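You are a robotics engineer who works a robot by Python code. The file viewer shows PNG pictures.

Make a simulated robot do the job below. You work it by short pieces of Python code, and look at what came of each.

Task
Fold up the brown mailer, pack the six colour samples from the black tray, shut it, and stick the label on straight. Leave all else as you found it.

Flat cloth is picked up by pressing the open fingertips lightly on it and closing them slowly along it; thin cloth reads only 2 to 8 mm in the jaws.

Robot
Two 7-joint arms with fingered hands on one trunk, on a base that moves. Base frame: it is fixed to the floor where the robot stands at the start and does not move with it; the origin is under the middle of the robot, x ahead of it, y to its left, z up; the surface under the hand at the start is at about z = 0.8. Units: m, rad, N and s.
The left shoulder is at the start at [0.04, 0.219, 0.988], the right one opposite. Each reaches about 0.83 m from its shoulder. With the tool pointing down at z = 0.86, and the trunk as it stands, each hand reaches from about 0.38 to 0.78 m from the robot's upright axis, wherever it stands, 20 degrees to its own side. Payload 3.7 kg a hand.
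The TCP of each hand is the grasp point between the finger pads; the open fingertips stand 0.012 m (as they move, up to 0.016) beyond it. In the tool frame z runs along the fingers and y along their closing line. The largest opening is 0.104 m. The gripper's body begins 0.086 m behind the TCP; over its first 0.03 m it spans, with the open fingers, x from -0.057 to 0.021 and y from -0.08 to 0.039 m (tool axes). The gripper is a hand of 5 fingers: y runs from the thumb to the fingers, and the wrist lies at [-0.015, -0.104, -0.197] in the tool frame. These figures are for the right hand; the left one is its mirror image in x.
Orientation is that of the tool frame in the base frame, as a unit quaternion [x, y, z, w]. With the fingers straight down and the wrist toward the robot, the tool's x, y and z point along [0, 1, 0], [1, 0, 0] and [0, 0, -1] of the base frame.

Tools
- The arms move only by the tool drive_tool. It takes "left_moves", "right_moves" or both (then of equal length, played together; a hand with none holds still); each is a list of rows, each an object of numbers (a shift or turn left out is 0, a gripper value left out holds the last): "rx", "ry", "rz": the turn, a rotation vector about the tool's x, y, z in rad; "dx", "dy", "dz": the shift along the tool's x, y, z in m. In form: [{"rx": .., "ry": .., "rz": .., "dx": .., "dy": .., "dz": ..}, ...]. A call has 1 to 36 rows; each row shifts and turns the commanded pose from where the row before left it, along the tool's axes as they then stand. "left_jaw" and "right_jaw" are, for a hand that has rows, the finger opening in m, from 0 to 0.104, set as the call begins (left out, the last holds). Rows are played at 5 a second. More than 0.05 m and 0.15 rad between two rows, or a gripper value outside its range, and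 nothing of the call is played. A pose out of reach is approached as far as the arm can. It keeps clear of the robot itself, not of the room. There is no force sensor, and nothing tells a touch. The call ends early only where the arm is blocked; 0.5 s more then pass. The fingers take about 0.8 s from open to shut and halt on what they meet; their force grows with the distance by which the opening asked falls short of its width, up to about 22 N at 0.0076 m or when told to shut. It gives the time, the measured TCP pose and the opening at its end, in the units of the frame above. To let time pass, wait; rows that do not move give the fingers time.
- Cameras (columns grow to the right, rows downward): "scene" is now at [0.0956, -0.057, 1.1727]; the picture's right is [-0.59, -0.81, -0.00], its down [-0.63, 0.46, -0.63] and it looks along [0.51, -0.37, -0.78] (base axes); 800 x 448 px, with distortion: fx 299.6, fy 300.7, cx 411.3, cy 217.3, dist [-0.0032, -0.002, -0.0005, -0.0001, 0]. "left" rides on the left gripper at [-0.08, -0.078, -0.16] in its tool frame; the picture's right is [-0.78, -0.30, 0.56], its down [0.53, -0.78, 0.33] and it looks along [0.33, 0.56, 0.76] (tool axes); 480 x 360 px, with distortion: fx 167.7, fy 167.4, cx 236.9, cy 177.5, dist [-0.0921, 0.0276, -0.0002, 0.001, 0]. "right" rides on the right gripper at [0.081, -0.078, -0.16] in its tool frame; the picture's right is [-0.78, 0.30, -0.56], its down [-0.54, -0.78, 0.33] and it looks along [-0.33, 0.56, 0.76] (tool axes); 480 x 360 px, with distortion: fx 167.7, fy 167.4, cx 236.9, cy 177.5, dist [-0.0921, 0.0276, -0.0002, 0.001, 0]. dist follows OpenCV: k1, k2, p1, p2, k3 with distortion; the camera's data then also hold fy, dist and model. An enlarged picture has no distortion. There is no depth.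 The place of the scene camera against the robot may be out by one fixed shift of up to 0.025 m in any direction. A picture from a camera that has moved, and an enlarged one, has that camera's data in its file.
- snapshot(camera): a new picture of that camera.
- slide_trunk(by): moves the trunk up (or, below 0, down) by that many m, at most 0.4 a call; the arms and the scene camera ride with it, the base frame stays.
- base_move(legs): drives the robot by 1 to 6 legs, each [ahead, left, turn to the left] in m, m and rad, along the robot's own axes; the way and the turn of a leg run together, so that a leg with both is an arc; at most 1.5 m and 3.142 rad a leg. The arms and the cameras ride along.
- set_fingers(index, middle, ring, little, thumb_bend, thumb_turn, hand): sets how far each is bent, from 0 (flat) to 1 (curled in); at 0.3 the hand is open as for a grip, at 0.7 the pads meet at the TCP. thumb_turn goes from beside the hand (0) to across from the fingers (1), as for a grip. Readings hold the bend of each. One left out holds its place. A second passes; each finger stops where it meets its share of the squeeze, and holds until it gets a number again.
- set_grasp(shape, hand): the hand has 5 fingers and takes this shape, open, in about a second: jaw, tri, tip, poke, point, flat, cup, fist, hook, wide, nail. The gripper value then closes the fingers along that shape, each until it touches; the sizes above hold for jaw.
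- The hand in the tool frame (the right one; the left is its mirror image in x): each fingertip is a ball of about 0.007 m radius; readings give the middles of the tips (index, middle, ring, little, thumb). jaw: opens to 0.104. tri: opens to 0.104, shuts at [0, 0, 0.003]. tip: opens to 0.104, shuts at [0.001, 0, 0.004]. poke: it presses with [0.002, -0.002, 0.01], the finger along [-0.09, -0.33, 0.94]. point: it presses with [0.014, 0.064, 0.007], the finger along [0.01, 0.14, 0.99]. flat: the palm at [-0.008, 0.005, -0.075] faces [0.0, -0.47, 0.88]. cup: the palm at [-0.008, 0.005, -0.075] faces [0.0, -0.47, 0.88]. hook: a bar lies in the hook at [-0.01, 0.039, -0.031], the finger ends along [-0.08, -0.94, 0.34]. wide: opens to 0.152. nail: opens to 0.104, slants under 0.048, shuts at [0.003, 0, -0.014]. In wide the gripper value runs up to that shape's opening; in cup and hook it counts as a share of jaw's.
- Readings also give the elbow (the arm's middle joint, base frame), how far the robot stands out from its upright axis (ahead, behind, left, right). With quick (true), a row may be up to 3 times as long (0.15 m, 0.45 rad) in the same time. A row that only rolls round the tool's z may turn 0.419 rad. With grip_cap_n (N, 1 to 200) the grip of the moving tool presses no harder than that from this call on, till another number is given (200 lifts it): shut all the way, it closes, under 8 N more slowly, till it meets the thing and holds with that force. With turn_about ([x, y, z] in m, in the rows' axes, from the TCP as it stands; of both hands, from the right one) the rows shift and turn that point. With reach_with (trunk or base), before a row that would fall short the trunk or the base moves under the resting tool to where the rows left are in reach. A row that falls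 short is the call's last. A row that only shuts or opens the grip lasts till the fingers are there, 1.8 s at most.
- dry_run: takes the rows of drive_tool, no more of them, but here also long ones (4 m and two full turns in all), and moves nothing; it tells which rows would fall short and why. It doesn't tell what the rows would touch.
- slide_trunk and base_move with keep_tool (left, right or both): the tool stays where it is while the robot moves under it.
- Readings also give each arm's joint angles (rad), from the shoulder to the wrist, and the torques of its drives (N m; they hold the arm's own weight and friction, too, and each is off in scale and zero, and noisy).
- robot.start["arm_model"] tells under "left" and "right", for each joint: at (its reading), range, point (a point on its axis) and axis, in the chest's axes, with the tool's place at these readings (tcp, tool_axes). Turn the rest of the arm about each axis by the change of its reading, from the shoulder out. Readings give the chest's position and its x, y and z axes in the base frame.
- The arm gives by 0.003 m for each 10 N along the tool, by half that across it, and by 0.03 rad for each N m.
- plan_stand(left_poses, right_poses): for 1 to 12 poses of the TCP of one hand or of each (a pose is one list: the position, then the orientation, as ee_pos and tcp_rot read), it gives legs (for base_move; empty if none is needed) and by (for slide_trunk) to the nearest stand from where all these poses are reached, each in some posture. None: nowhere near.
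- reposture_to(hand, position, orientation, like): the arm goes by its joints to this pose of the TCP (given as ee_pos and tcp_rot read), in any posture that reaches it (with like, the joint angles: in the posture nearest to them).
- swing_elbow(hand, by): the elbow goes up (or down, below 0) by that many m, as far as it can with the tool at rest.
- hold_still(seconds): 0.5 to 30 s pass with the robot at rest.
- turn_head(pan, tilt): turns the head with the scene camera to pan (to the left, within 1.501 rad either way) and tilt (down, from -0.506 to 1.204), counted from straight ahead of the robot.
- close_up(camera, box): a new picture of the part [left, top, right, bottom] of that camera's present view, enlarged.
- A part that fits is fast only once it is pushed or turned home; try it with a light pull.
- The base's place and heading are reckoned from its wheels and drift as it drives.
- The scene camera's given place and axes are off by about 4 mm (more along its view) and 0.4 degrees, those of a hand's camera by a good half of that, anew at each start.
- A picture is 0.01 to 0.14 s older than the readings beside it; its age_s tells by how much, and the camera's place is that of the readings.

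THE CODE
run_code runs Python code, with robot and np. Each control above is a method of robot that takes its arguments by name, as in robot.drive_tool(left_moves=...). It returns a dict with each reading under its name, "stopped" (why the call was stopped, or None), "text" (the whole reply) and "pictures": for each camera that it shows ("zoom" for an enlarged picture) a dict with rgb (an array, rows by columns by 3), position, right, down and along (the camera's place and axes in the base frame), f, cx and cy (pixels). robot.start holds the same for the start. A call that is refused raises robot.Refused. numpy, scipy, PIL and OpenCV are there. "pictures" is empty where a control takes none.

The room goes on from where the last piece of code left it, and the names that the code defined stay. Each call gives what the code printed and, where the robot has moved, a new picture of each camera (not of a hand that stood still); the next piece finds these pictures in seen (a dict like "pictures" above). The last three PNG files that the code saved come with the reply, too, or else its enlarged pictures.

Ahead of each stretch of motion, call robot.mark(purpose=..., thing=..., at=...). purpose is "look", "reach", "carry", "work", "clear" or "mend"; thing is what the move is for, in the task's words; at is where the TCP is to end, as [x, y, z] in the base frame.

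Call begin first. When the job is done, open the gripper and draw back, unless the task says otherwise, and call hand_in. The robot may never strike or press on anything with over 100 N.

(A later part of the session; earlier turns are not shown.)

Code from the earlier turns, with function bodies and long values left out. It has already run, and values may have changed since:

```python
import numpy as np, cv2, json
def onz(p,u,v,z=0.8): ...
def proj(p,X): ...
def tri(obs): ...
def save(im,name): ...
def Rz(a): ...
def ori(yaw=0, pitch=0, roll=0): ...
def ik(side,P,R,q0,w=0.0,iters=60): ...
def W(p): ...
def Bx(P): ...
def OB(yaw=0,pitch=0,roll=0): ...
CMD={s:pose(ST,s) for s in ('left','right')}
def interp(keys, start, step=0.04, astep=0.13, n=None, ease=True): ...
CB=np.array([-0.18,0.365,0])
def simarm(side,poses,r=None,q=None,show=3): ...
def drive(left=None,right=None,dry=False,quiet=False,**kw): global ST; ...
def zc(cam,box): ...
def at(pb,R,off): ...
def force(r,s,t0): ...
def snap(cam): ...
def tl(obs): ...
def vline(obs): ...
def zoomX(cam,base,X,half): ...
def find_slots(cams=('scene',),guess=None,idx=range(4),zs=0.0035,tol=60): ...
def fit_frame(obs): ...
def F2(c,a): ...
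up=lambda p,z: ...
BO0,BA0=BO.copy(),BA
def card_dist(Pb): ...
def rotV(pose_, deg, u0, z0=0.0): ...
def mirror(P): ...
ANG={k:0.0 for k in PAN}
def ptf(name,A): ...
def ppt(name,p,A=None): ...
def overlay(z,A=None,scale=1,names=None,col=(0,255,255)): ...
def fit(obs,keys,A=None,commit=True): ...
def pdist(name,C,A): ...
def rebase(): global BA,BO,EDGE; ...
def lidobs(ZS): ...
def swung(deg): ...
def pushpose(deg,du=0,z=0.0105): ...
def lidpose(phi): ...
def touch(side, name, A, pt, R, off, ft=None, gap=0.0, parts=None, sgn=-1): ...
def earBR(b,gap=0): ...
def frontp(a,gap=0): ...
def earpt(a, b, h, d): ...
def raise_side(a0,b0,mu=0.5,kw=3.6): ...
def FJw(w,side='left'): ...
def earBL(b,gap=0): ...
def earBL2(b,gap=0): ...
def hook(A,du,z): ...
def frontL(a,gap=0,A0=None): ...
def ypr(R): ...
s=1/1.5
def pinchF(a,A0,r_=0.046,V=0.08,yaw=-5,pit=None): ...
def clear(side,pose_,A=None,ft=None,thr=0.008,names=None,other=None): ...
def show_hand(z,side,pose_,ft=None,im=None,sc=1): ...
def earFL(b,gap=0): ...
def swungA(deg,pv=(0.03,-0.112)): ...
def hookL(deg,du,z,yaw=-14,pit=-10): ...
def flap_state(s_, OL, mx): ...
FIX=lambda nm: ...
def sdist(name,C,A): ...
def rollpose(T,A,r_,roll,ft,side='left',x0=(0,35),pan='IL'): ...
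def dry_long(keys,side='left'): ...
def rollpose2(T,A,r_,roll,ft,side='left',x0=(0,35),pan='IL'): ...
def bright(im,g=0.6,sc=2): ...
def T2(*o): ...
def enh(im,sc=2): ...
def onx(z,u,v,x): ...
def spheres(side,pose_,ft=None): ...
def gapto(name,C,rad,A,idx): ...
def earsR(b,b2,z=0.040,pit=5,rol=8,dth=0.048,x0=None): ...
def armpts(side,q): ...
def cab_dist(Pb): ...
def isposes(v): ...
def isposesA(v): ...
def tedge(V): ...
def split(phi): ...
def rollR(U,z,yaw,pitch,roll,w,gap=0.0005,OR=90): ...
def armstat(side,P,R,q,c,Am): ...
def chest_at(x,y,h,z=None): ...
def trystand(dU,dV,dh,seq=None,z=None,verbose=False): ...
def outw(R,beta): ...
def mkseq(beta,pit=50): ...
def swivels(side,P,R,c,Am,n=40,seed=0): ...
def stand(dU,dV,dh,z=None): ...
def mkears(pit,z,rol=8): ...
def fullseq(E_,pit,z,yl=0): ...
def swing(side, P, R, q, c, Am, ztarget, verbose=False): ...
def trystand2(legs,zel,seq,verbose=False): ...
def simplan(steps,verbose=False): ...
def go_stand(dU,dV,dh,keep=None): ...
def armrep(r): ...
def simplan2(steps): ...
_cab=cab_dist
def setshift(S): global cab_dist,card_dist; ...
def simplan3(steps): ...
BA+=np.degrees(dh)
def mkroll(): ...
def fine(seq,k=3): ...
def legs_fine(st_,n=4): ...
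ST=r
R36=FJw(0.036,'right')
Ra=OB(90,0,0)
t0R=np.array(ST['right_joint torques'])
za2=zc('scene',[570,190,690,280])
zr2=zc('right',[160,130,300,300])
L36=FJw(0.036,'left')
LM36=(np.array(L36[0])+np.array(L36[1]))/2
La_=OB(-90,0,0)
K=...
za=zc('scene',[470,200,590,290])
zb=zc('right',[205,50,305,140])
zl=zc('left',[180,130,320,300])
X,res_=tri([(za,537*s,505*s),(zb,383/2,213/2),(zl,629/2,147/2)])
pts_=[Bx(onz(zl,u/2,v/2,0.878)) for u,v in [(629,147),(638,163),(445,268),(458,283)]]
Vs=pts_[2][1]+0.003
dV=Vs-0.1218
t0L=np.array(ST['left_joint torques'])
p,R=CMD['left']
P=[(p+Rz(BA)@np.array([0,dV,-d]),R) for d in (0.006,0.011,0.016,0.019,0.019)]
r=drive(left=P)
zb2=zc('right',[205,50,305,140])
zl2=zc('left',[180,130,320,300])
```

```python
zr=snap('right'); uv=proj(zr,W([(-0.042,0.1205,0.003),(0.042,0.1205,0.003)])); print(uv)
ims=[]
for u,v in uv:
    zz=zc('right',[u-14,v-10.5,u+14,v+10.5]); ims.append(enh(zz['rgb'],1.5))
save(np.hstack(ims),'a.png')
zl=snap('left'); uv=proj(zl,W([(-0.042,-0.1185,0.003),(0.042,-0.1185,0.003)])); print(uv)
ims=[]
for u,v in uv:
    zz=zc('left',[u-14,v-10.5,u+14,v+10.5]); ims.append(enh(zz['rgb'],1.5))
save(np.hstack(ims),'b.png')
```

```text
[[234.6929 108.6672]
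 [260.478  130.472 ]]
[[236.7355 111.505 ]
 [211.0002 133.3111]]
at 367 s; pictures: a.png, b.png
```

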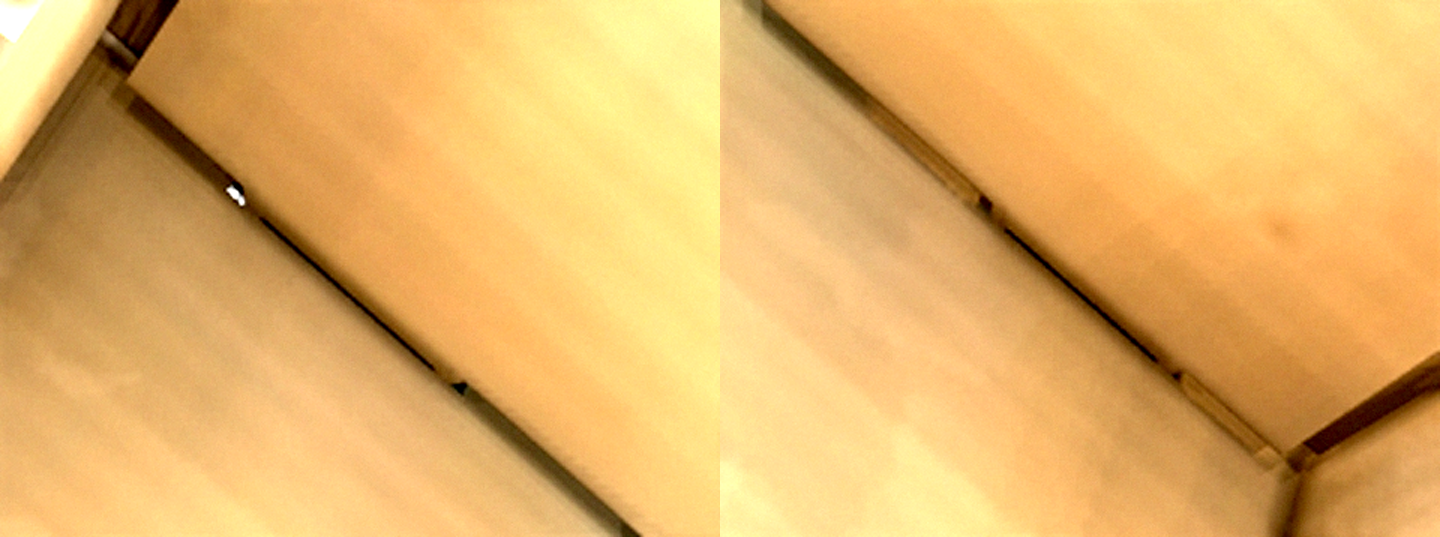

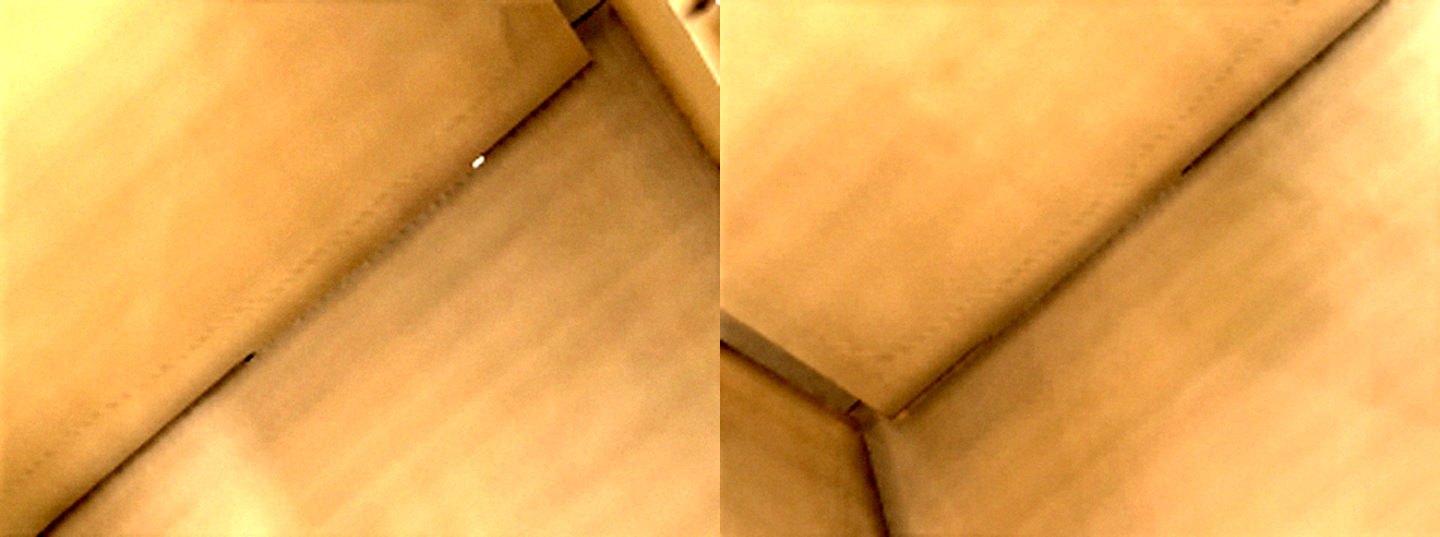

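```python
p,R=CMD['left']
P=[(p+Rz(BA)@np.array([-0.001,0.0005,-d]),R) for d in (0.004,0.007,0.007)]
r=drive(left=P); print(force(r,'left',t0L))
def tabview(cam,V,name):
    zr=snap(cam); uv=proj(zr,W([(-0.042,V,0.003),(0.042,V,0.003)])); ims=[]
    for u,v in uv:
        zz=zc(cam,[u-14,v-10.5,u+14,v+10.5]); ims.append(enh(zz['rgb'],1.5))
    save(np.hstack(ims),name)
tabview('right',0.1205,'a.png')
zl2=zc('left',[180,130,320,300]); save(bright(zl2['rgb'],0.6,2),'c.png')
```

```text
t 367.7
left tcp [-0.0028  0.1468  0.0868] meas-cmd mm [ 2.7 -2.9 14.9] rot [-0.032  0.001 -0.006] w 0.0357 elbow [-0.044  0.543  0.25 ] q [ 1.01  0.11 -1.32  1.55  1.11 -1.04 -0.17]
   tips [[-0.0087, 0.1237, 0.0836], [0.0081, 0.1225, 0.0844], [0.0247, 0.1204, 0.0875], [0.0397, 0.1186, 0.0997], [-0.0027, 0.1727, 0.083]]
[ -3.5   1.3 -20.7]
at 368 s; pictures: scene, a.png, c.png
```

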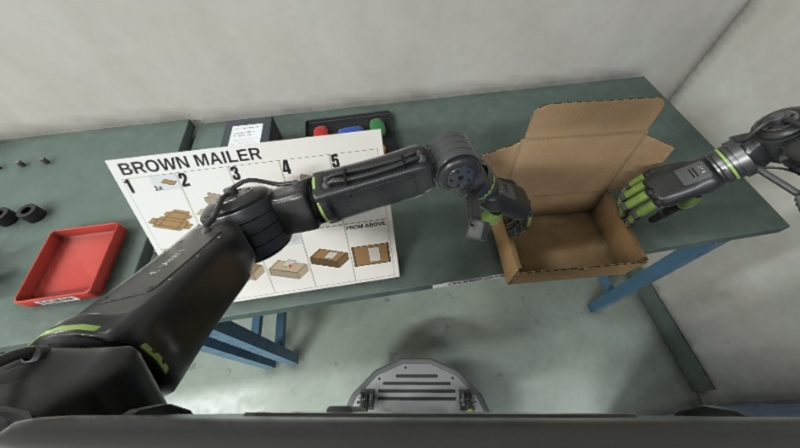

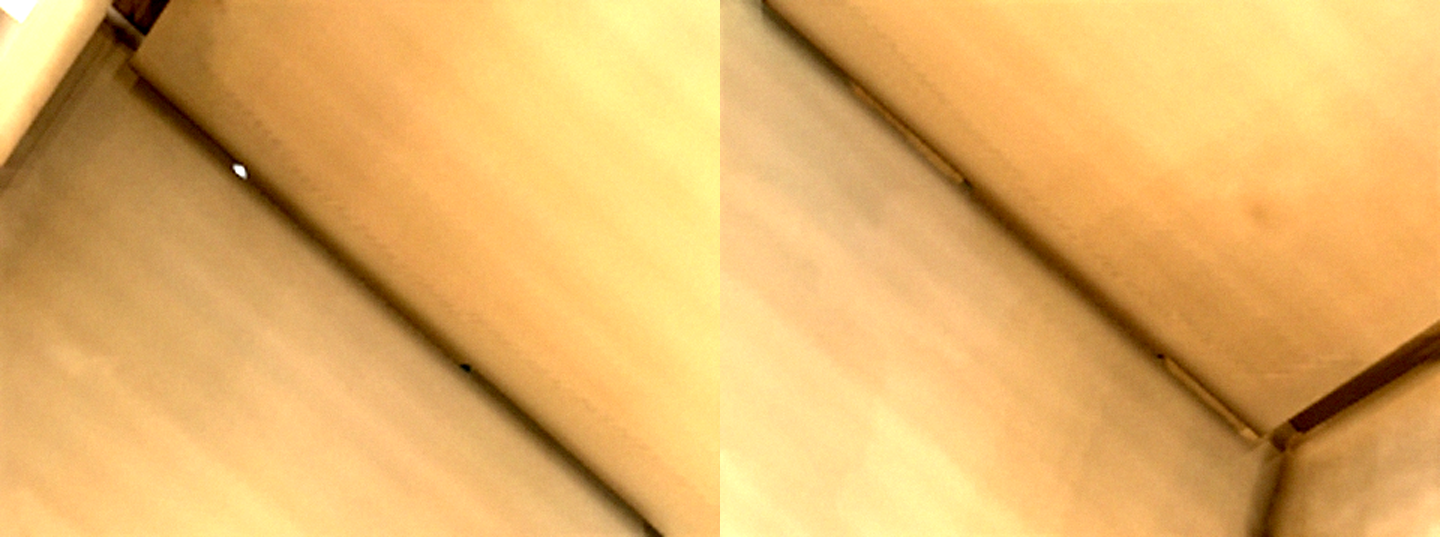

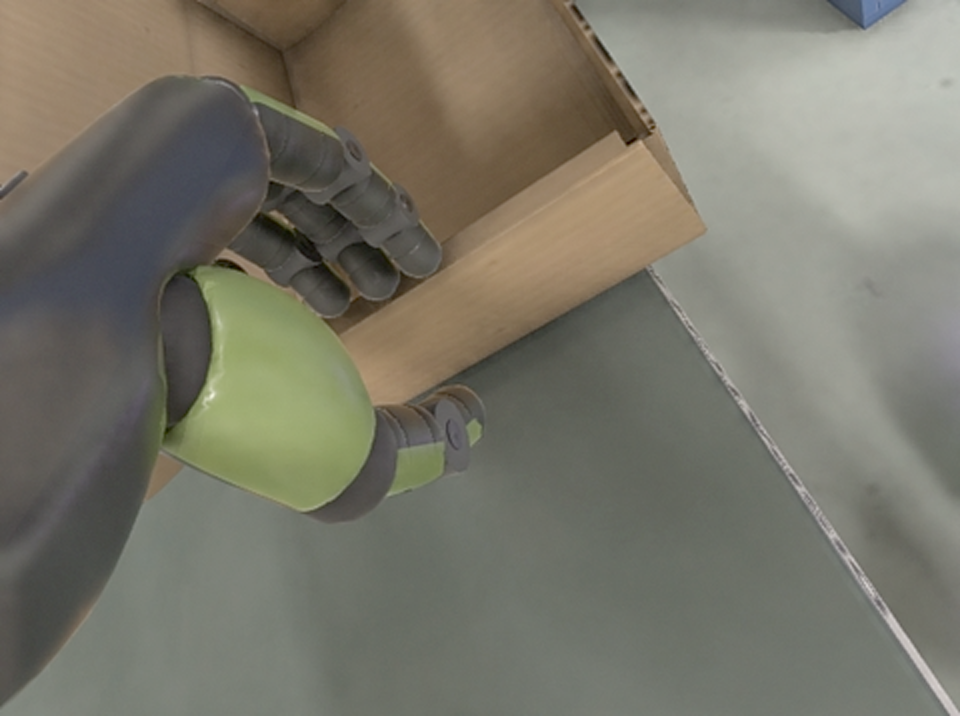

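```python
S=snap('scene'); S_stand=ST['robot x, y, heading']
zlab=zc('scene',[205,105,295,155]); save(bright(zlab['rgb'],0.7,1.5),'a.png')
def moved_cam(P_,st0,st1,pos=None):
    Q=dict(P_); Rr=Rz(np.degrees(st1[2]-st0[2]))
    Q['position']=Rr@(P_['position']-np.array([st0[0],st0[1],0]))+np.array([st1[0],st1[1],0])
    for k in ('right','down','along'): Q[k]=Rr@P_[k]
    return Q
S319=moved_cam(S,S_stand,(-0.1706,-0.1866,-0.117)); print(S319['position'])
SAMP={}
for n,(u,v) in dict(green=(281,116),blue=(255,117),red=(227,117),yellow=(265,136),orange=(228,148),white=(210,143)).items():
    SAMP[n]=onz(S319,u,v,0.82); print(n,SAMP[n].round(3))
for u,v in [(221,101),(303,101),(287,163),(192,163)]: print('tray',onz(S319,u,v,0.815).round(3))
for u,v in [(104,160),(381,130),(400,276),(191,305)]: print('card',u,v,onz(S,u,v,1.06 if v<200 else 0.8).round(3))
print(BO0,BA0,CB)
for u,v in [(645,76),(790,225),(0,141),(190,120)]: print('table',onz(S,u,v,0.8).round(3))
```

```text
[-0.0703 -0.185   1.3984]
green [0.69  0.117 0.82 ]
blue [0.694 0.192 0.82 ]
red [0.703 0.274 0.82 ]
yellow [0.609 0.151 0.82 ]
orange [0.573 0.243 0.82 ]
white [0.598 0.297 0.82 ]
tray [0.789 0.313 0.815]
tray [0.76  0.061 0.815]
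tray [0.505 0.081 0.815]
tray [0.533 0.329 0.815]
card 104 160 [0.464 0.579 1.06 ]
card 381 130 [0.408 0.154 1.06 ]
card 400 276 [0.257 0.171 0.8  ]
card 191 305 [0.315 0.59  0.8  ]
[ 0.3897 -0.2189  0.8   ] -8.053394247849711 [-0.18   0.365  0.   ]
table [ 0.713 -0.815  0.8  ]
table [ 0.119 -0.741  0.8  ]
table [0.974 1.175 0.8  ]
table [0.91  0.649 0.8  ]
at 368 s; pictures: a.png
```

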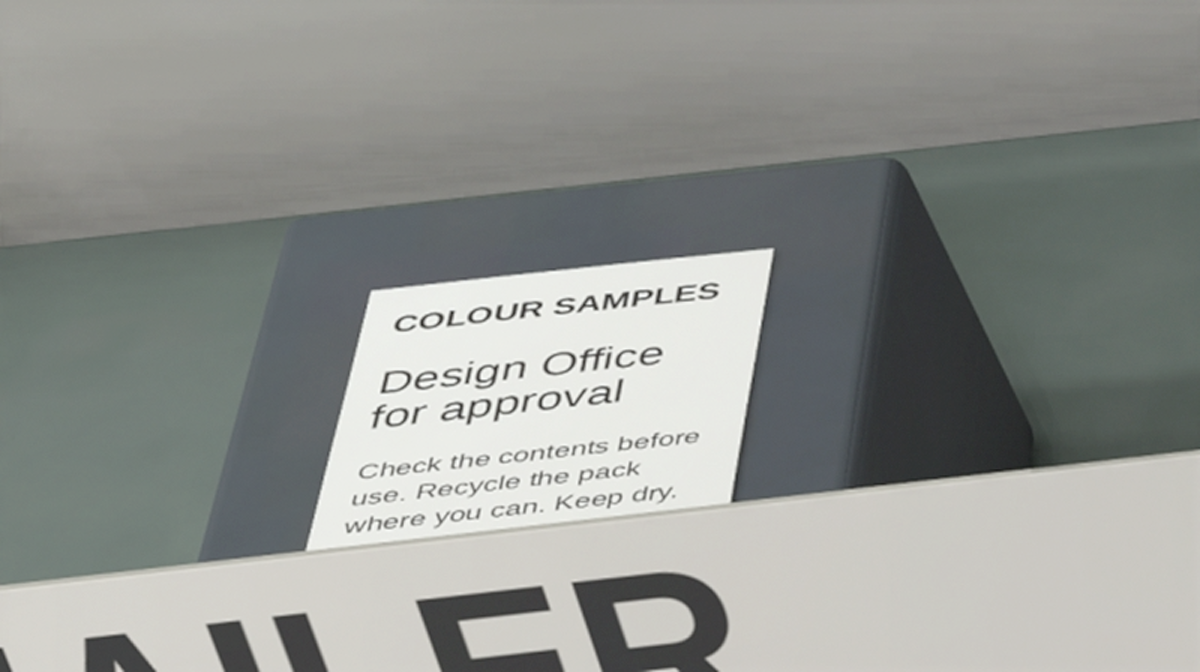

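```python
zr=snap('right'); zl=snap('left')
x0,y0,h0=ST['robot x, y, heading']; Rr=Rz(np.degrees(h0))
def drawpts(z,sc=2):
    im=bright(z['rgb'],0.7,sc)
    for ah,col in ((0,(255,0,0)),(0.1,(0,255,0)),(0.2,(0,0,255))):
        for zz in np.arange(0.2,1.01,0.1):
            X=np.array([x0,y0,0])+Rr@np.array([ah,0,zz]); d=X-z['position']
            if d@z['along']/np.linalg.norm(d)>0.35:
                u,v=proj(z,X)[0]*sc
                if abs(u)<3000 and abs(v)<3000: cv2.circle(im,(int(u),int(v)),6 if abs(zz-0.8)<0.01 else 3,col,-1)
    return im
save(drawpts(zr),'a.png'); save(drawpts(zl),'b.png'); print(ST['stands out'])
```

```text
[0.492, 0.306, 0.295, 0.608]
at 368 s; pictures: a.png, b.png
```

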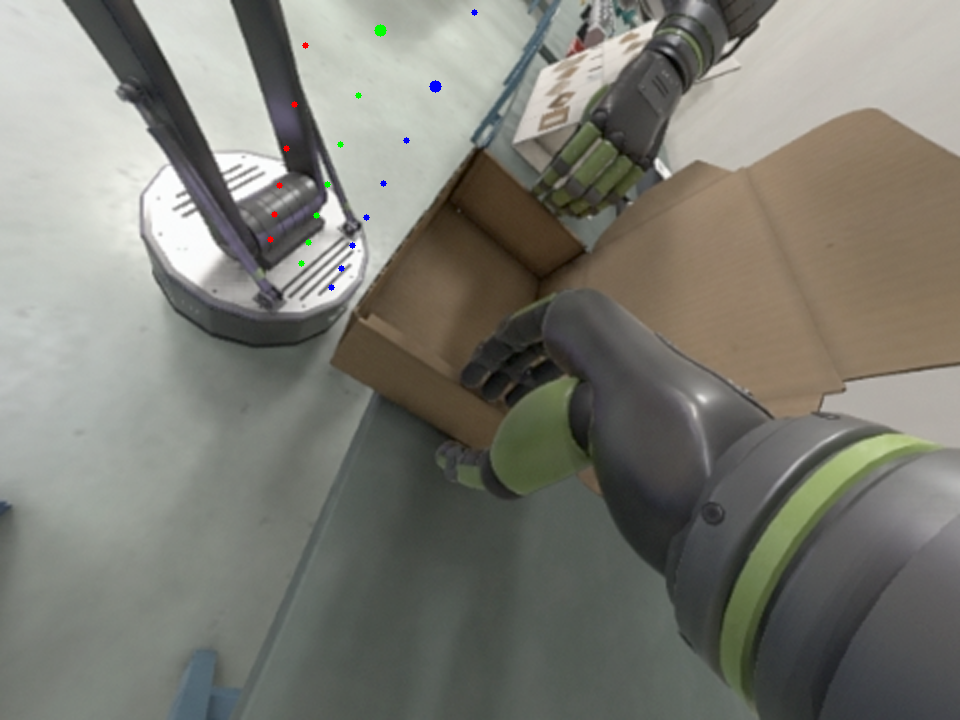

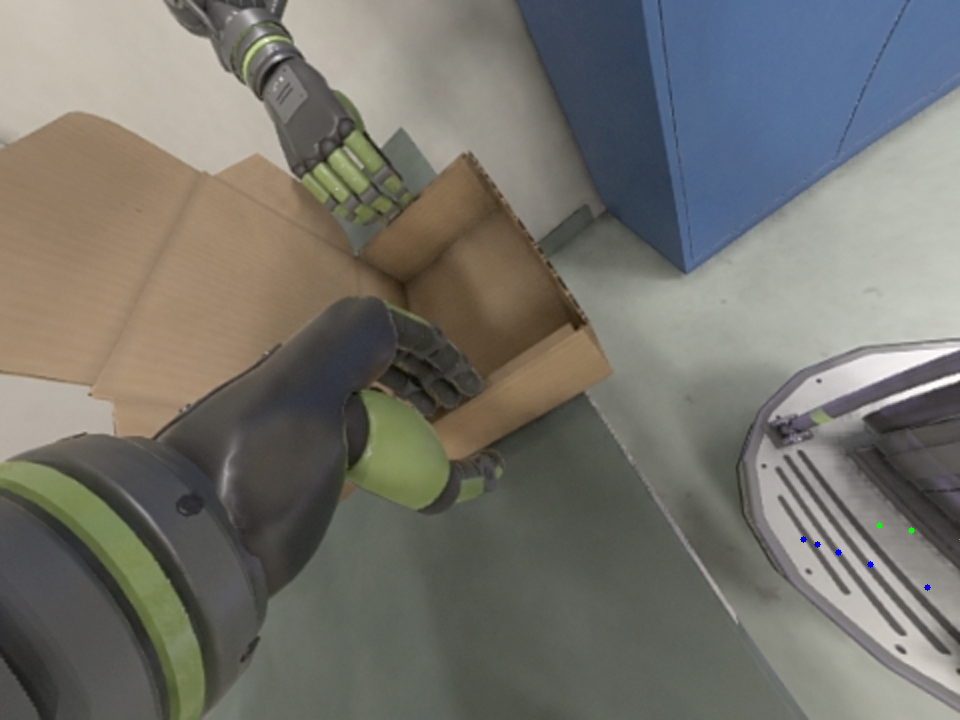

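```python
CARD0=np.array([0.257,0.171,0.8]); CARDA=-7.8
def cardW(P):
    # distance to the card and the wedge behind it (base frame)
    d=(np.atleast_2d(P)-CARD0)@Rz(CARDA); x,y,zz=d[:,0],d[:,1],d[:,2]
    tri_=np.array([(0,0),(0.157,0.262),(0.19,0)]); Q=np.c_[x,zz]; D=np.full(len(Q),9.); ins=np.ones(len(Q),bool)
    for i in range(3):
        a,b=tri_[i],tri_[(i+1)%3]; t=np.clip((Q-a)@(b-a)/((b-a)@(b-a)),0,1); D=np.minimum(D,np.linalg.norm(Q-a-t[:,None]*(b-a),axis=1))
        ins&=((b-a)[0]*(Q-a)[:,1]-(b-a)[1]*(Q-a)[:,0])<0
    D[ins]=0; dy=np.maximum(np.maximum(-y,y-0.43),0); return np.hypot(D,dy)
def cabW(P): return _cab(Bx(np.atleast_2d(P)))
def armW(side,P,R,q,c,Am):
    q,e,m,pts=ik(side,Am.T@(P-c),Am.T@R,q); pw=pts@Am.T+c
    seg=np.vstack([np.linspace(pw[1],pw[3],8),np.linspace(pw[3],pw[5],8)]); rad=np.r_[np.full(8,0.06),np.linspace(0.06,0.045,8)]
    return q,e,m,pw,seg,rad
def handW(side,ps,ft):
    C,rad,nm=spheres(side,ps,ft); return W(C),rad,nm
R70=FJw(0.07,'right')
GY=dict(green=80,blue=0,red=75,yellow=-10,orange=75,white=70)
def evalstand(x,y,h,zc_,pit=8,verbose=False):
    c,Am=chest_at(x,y,h,zc_); out=[]
    T=[(SAMP[n],ori(GY[n]+(15 if GY[n]<30 else 0),pit,0)) for n in SAMP]+[(np.array([0.46,-0.27,0.83]),ori(40,pit,0))]
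    for P,R in T:
        q,e,m,pw,seg,rad=armW('right',P,R,np.array([1.0,0.7,-1.1,1.3,1.2,-1.1,-0.3]),c,Am); C,r_,nm=handW('right',(P,R),R70)
        out.append((e,m,(cardW(seg)-rad).min(),(cardW(C)-r_).min(),q[3]))
        if verbose: print(np.round(out[-1],3),pw[3].round(3),q.round(2))
    o=np.array(out); return np.round([o[:,0].max(),o[:,1].min(),o[:,2].min(),o[:,3].min(),o[:,4].min()],3)
for x,y in [(0.04,0.0),(0.05,0.08),(0.06,0.16)]:
  for h_ in (0.0,0.3,0.55):
    print((x,y,h_),[evalstand(x,y,h_,zc_).tolist() for zc_ in (1.21,1.1)])
```

```text
(0.04, 0.0, 0.0) [[0.177, 0.0, 0.019, 0.001, 0.035], [0.139, 0.0, 0.019, 0.001, 0.09]]
(0.04, 0.0, 0.3) [[0.081, 0.256, 0.019, 0.001, 0.335], [0.042, 0.253, 0.019, 0.001, 0.335]]
(0.04, 0.0, 0.55) [[0.012, 0.0, 0.019, 0.001, 0.035], [0.0, 0.21, 0.019, 0.001, 0.626]]
(0.05, 0.08, 0.0) [[0.093, 0.053, 0.019, 0.001, 0.335], [0.056, 0.096, 0.019, 0.001, 0.131]]
(0.05, 0.08, 0.3) [[0.021, 0.31, 0.019, 0.001, 0.344], [0.0, 0.416, 0.019, 0.001, 0.516]]
(0.05, 0.08, 0.55) [[0.0, 0.377, 0.019, 0.001, 0.806], [0.0, 0.274, 0.019, 0.001, 1.061]]
(0.06, 0.16, 0.0) [[0.049, 0.203, 0.019, 0.001, 0.283], [0.016, 0.207, 0.019, 0.001, 0.342]]
(0.06, 0.16, 0.3) [[0.0, 0.221, 0.019, 0.001, 0.657], [0.0, 0.344, 0.019, 0.001, 0.952]]
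(0.06, 0.16, 0.55) [[0.0, 0.529, 0.019, 0.001, 1.099], [0.0, 0.331, 0.019, 0.001, 1.307]]
at 368 s; pictures: none, as the robot has not moved
```

```python
ANG.update(TL=88,IL=92)
Lk=[(W((-0.003,0.147,0.100)),La_),(W((-0.030,0.165,0.118)),La_)]
Rk=[(W((-0.004,-0.144,0.100)),Ra),(W((-0.004,-0.128,0.100)),Ra),(W((-0.004,-0.1215,0.080)),Ra),(W((-0.004,-0.1215,0.050)),Ra)]
Pr=interp(Rk,CMD['right'],step=0.018); Pl=interp(Lk,CMD['left'],n=len(Pr))
for p in Pr: print(Bx(p[0]).round(4),clear('right',p,ANG,R36,thr=0.005))
robot.mark(purpose='reach',thing='right wall of the mailer',at=Pr[-1][0].tolist())
r=drive(left=Pl,right=Pr)
tabview('right',0.1205,'a.png'); tabview('left',-0.1185,'b.png')
```

```text
[-0.0043 -0.1451  0.0886] {'OR': ('tip1', 2), 'TR': ('tip1', 0), 'IR': ('tip1', 0)}
[-0.004 -0.138  0.1  ] {}
[-0.004  -0.1257  0.093 ] {}
[-0.004  -0.1215  0.0762] {}
[-0.004  -0.1215  0.0587] {}
[-0.004  -0.1215  0.05  ] {}
t 370.1
left tcp [-0.0293  0.1638  0.1201] meas-cmd mm [ 0.7 -1.2  2.1] rot [ 0.002  0.002 -0.008] w 0.0366 elbow [-0.037  0.557  0.258] q [ 1.04  0.16 -1.3   1.73  1.09 -1.16 -0.03]
   tips [[-0.0354, 0.1392, 0.1162], [-0.0185, 0.1387, 0.1161], [-0.0018, 0.1373, 0.1199], [0.0132, 0.135, 0.132], [-0.0291, 0.1898, 0.1171]]
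right tcp [-0.0039 -0.1217  0.0501] meas-cmd mm [ 0.1 -0.2  0.1] rot [-0.002 -0.    -0.004] w 0.0348 elbow [-0.258 -0.178  0.366] q [ 1.21  1.17 -1.61  1.18 -0.89  1.31  1.25]
   tips [[-0.0092, -0.0963, 0.0463], [0.0082, -0.0962, 0.0469], [0.0234, -0.0957, 0.0506], [0.0388, -0.094, 0.0623], [-0.0042, -0.1462, 0.0472]]
at 370 s; pictures: scene, right, left, a.png, b.png
```

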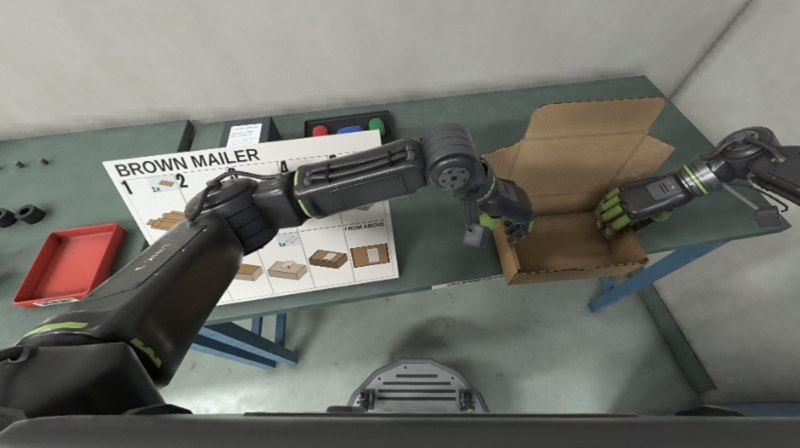

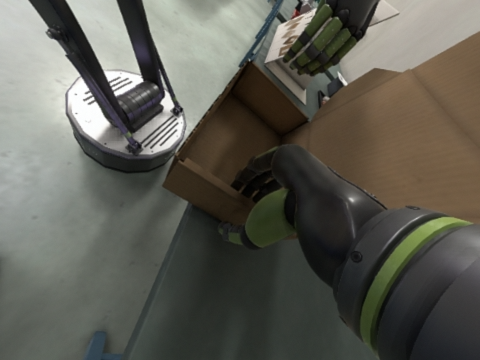

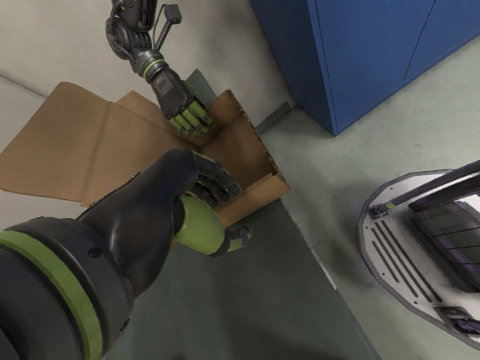

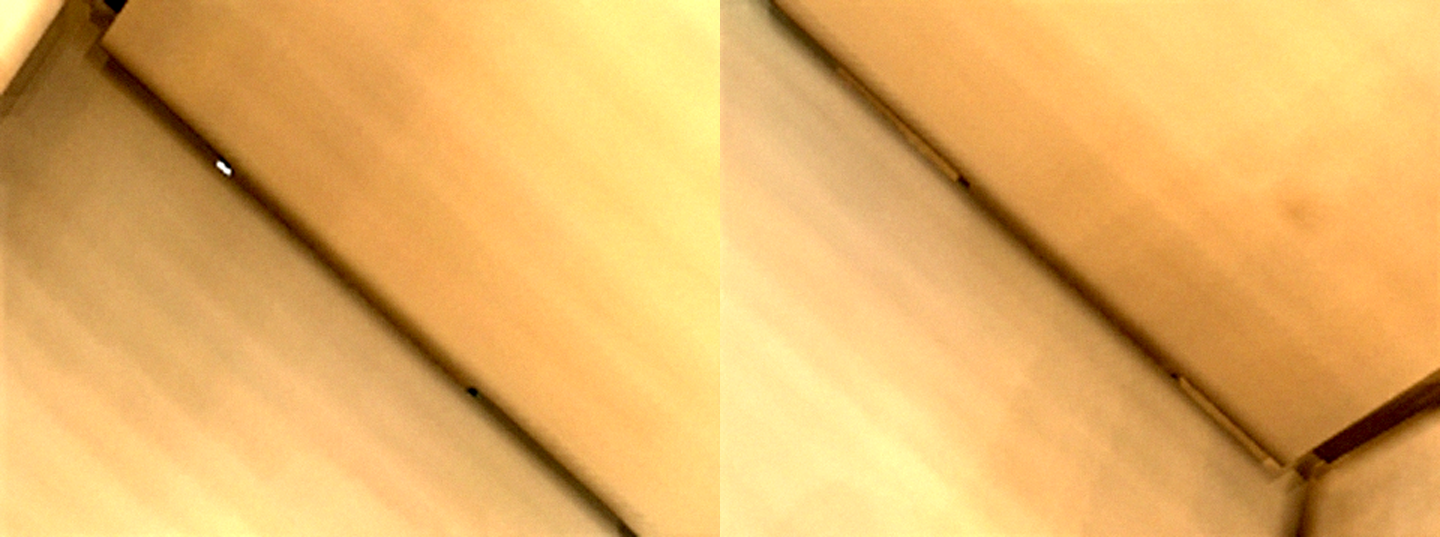

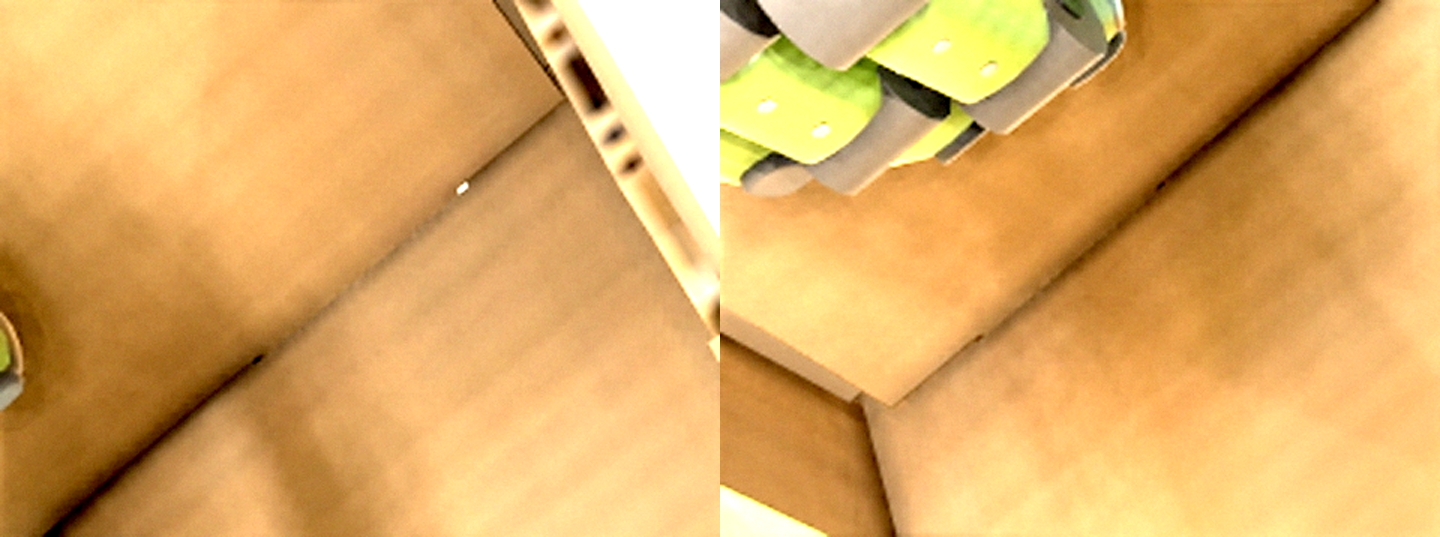

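```python
def tab6(cam,V):
    zr=snap(cam); u,v=proj(zr,W([(0,V,0.003)]))[0]; return [u-40,v-30,u+40,v+30]
bx=tab6('right',0.1205)
def avg(cam,bx,n=4): return np.mean([zc(cam,bx)['rgb'].astype(float) for i in range(n)],axis=0)
ref0=avg('right',bx)
K=[(W((-0.006,0.1485,0.100)),La_),(W((-0.006,0.1495,0.080)),La_),(W((-0.007,0.1505,0.071)),La_),(W((-0.008,0.151,0.065)),La_)]
P=[(W((-0.016,0.155,0.112)),La_)]+K+[K[-1]]
robot.mark(purpose='work',thing='tabs of the left inner wall',at=P[-1][0].tolist())
r=drive(left=P); print(force(r,'left',t0L))
ref1=avg('right',bx)
cr=lambda a:enh(a[110:260,140:340].astype(np.uint8),3.6)
save(np.hstack([cr(ref0),cr(ref1)]),'a.png')
```

```text
t 371.8
left tcp [-0.0062  0.1457  0.0865] meas-cmd mm [ 1.8 -5.3 21.5] rot [-0.044 -0.    -0.006] w 0.0366 elbow [-0.048  0.546  0.248] q [ 0.99  0.11 -1.31  1.56  1.09 -1.04 -0.17]
   tips [[-0.0121, 0.123, 0.0849], [0.0047, 0.1222, 0.0851], [0.0214, 0.1192, 0.0876], [0.0364, 0.1176, 0.0998], [-0.006, 0.1715, 0.0824]]
[ -3.9   1.9 -30.9]
at 372 s; pictures: scene, left, a.png
```

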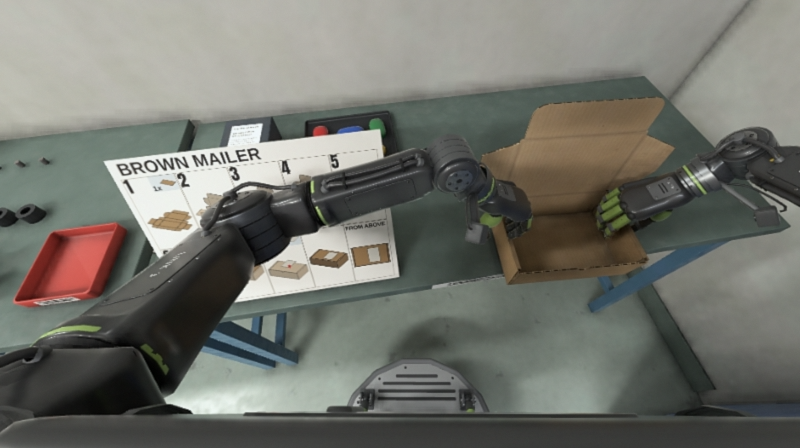

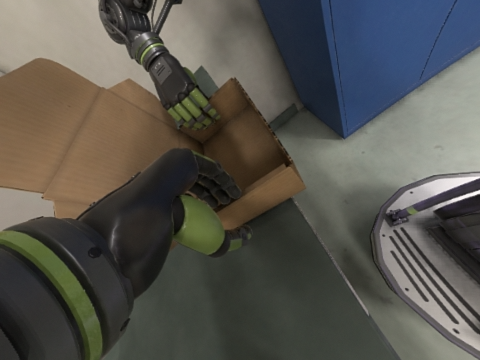

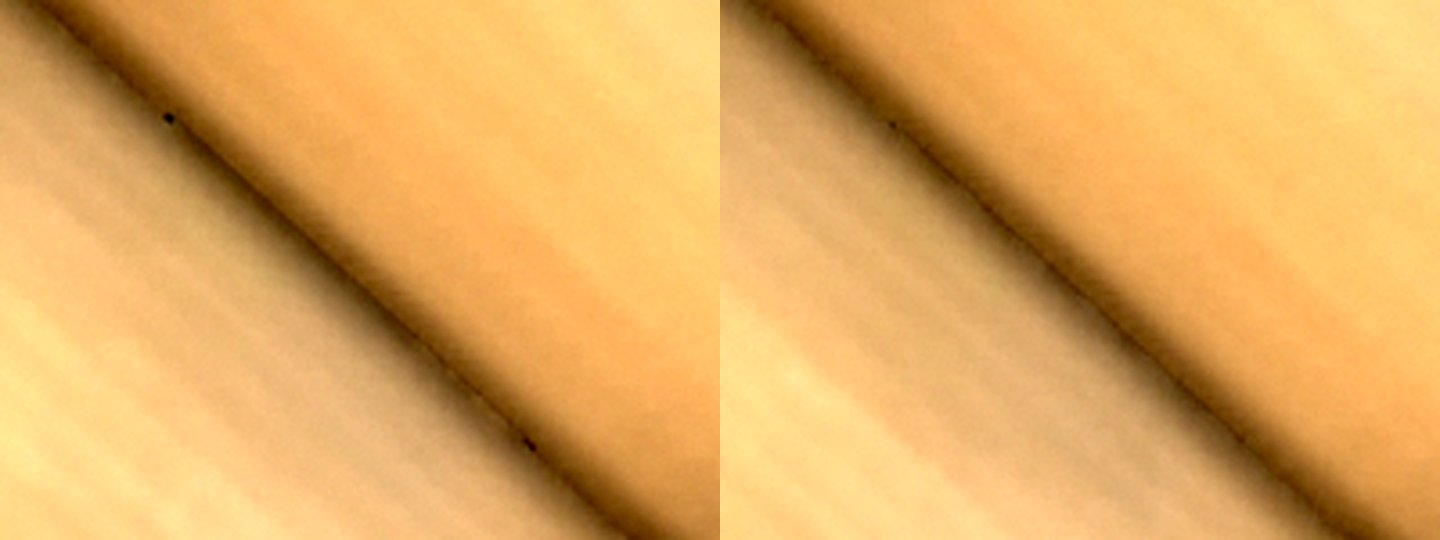

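```python
tabview('right',0.1205,'b.png')
P=interp([(W((-0.006,0.148,0.100)),La_),(W((-0.035,0.170,0.120)),La_)],CMD['left'],step=0.025)
robot.mark(purpose='clear',thing='left wall of the mailer',at=P[-1][0].tolist())
r=drive(left=P)
ref2=avg('right',bx)
cr=lambda a:enh(a[110:260,140:340].astype(np.uint8),2.4)
save(np.hstack([cr(ref0),cr(ref1),cr(ref2)]),'a.png'); tabview('right',0.1205,'c.png')
```

```text
t 373.2
left tcp [-0.0341  0.1694  0.1223] meas-cmd mm [ 0.9 -0.6  2.3] rot [-0.     0.002 -0.006] w 0.0363 elbow [-0.04   0.566  0.26 ] q [ 1.05  0.17 -1.31  1.77  1.09 -1.16 -0.01]
   tips [[-0.04, 0.1444, 0.1176], [-0.023, 0.1453, 0.1189], [-0.0066, 0.1429, 0.1221], [0.0084, 0.1408, 0.1342], [-0.034, 0.1954, 0.1193]]
at 373 s; pictures: scene, left, b.png, a.png, c.png
```

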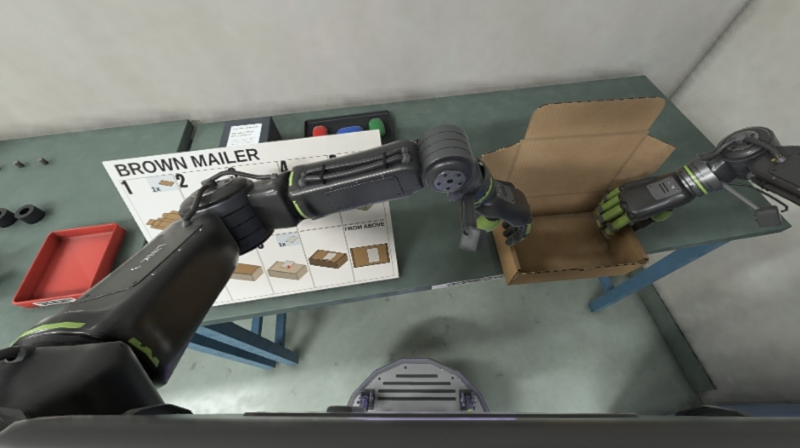

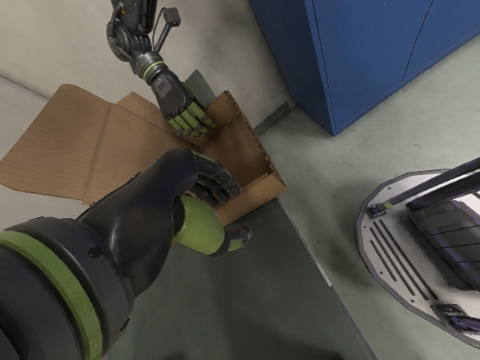

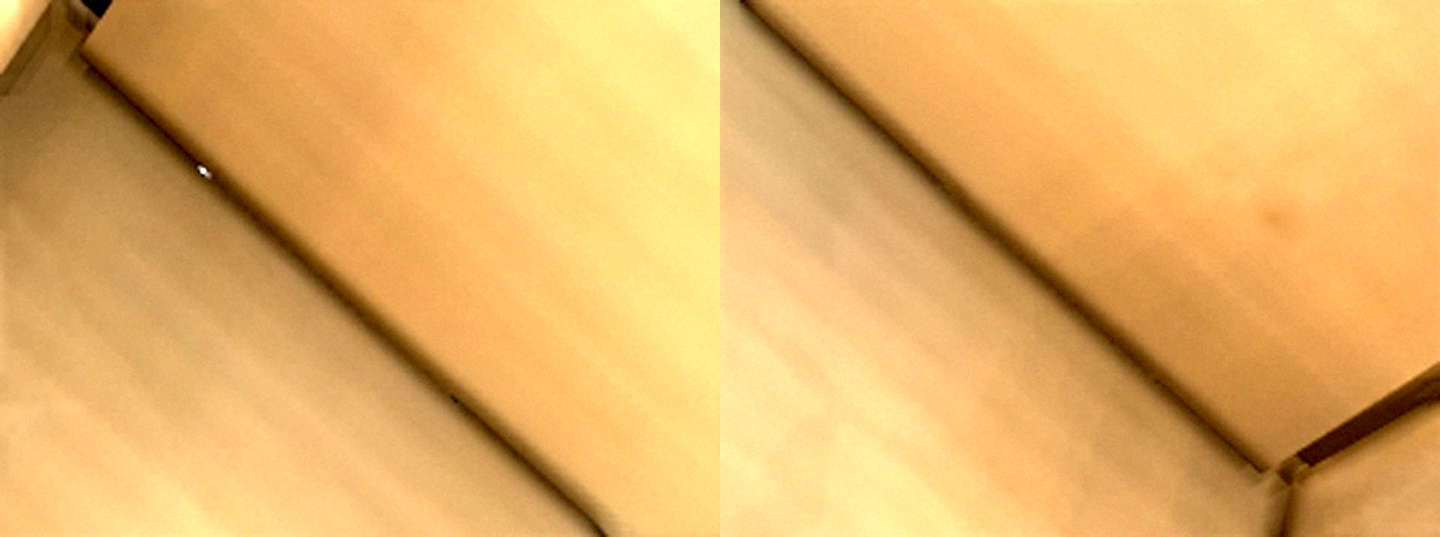

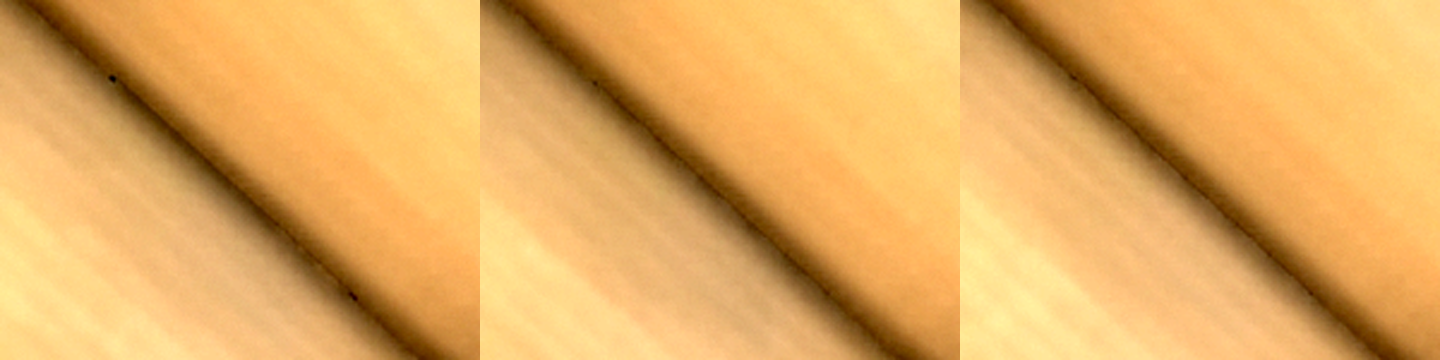

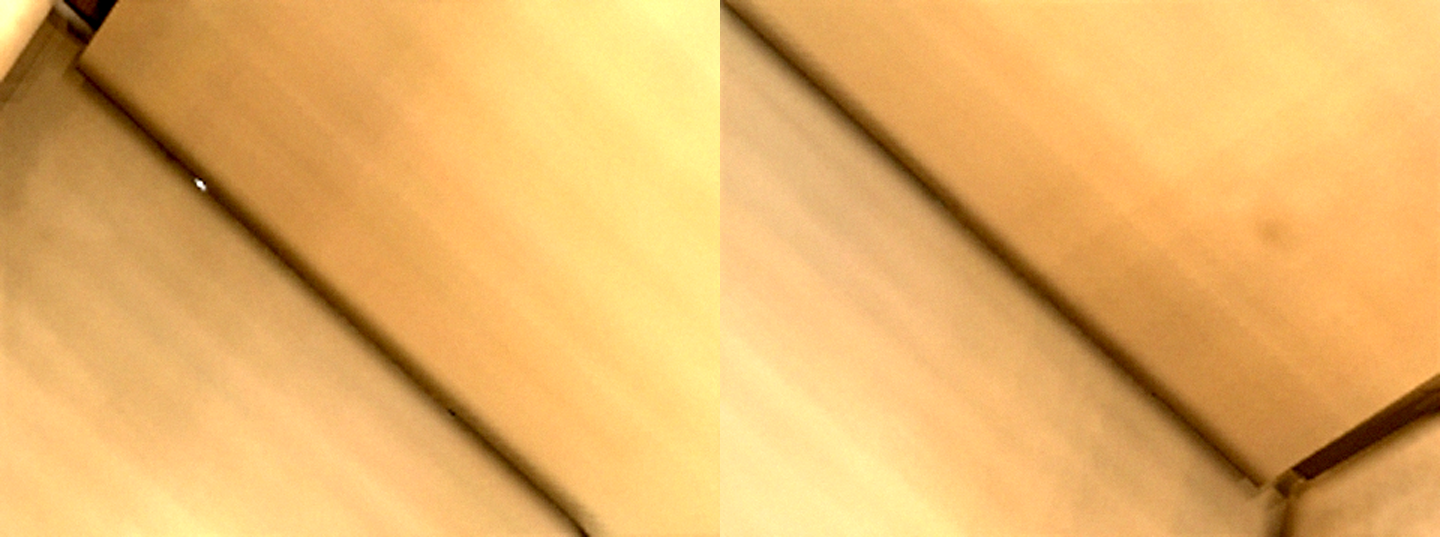

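```python
bxl=tab6('left',-0.1185); r0=avg('left',bxl,6)
bxr=tab6('right',0.1205); l0=avg('right',bxr,6)
save(np.hstack([enh(l0[90:290,100:380].astype(np.uint8),2.5),enh(r0[90:290,100:380].astype(np.uint8),2.5)]),'a.png')
S=snap('scene'); u,v=proj(S,W([(-0.02,-0.1185,0.003)]))[0]; bxs=[u-66,v-37,u+67,v+37]; s0=avg('scene',bxs,6)
save(enh(s0[120:340,280:560].astype(np.uint8),4),'b.png')
print(Bx(snap('left')['position']),Bx(snap('right')['position']))
```

```text
[-0.1173  0.2463  0.2802] [-0.0843 -0.2008  0.2078]
at 373 s; pictures: a.png, b.png
```

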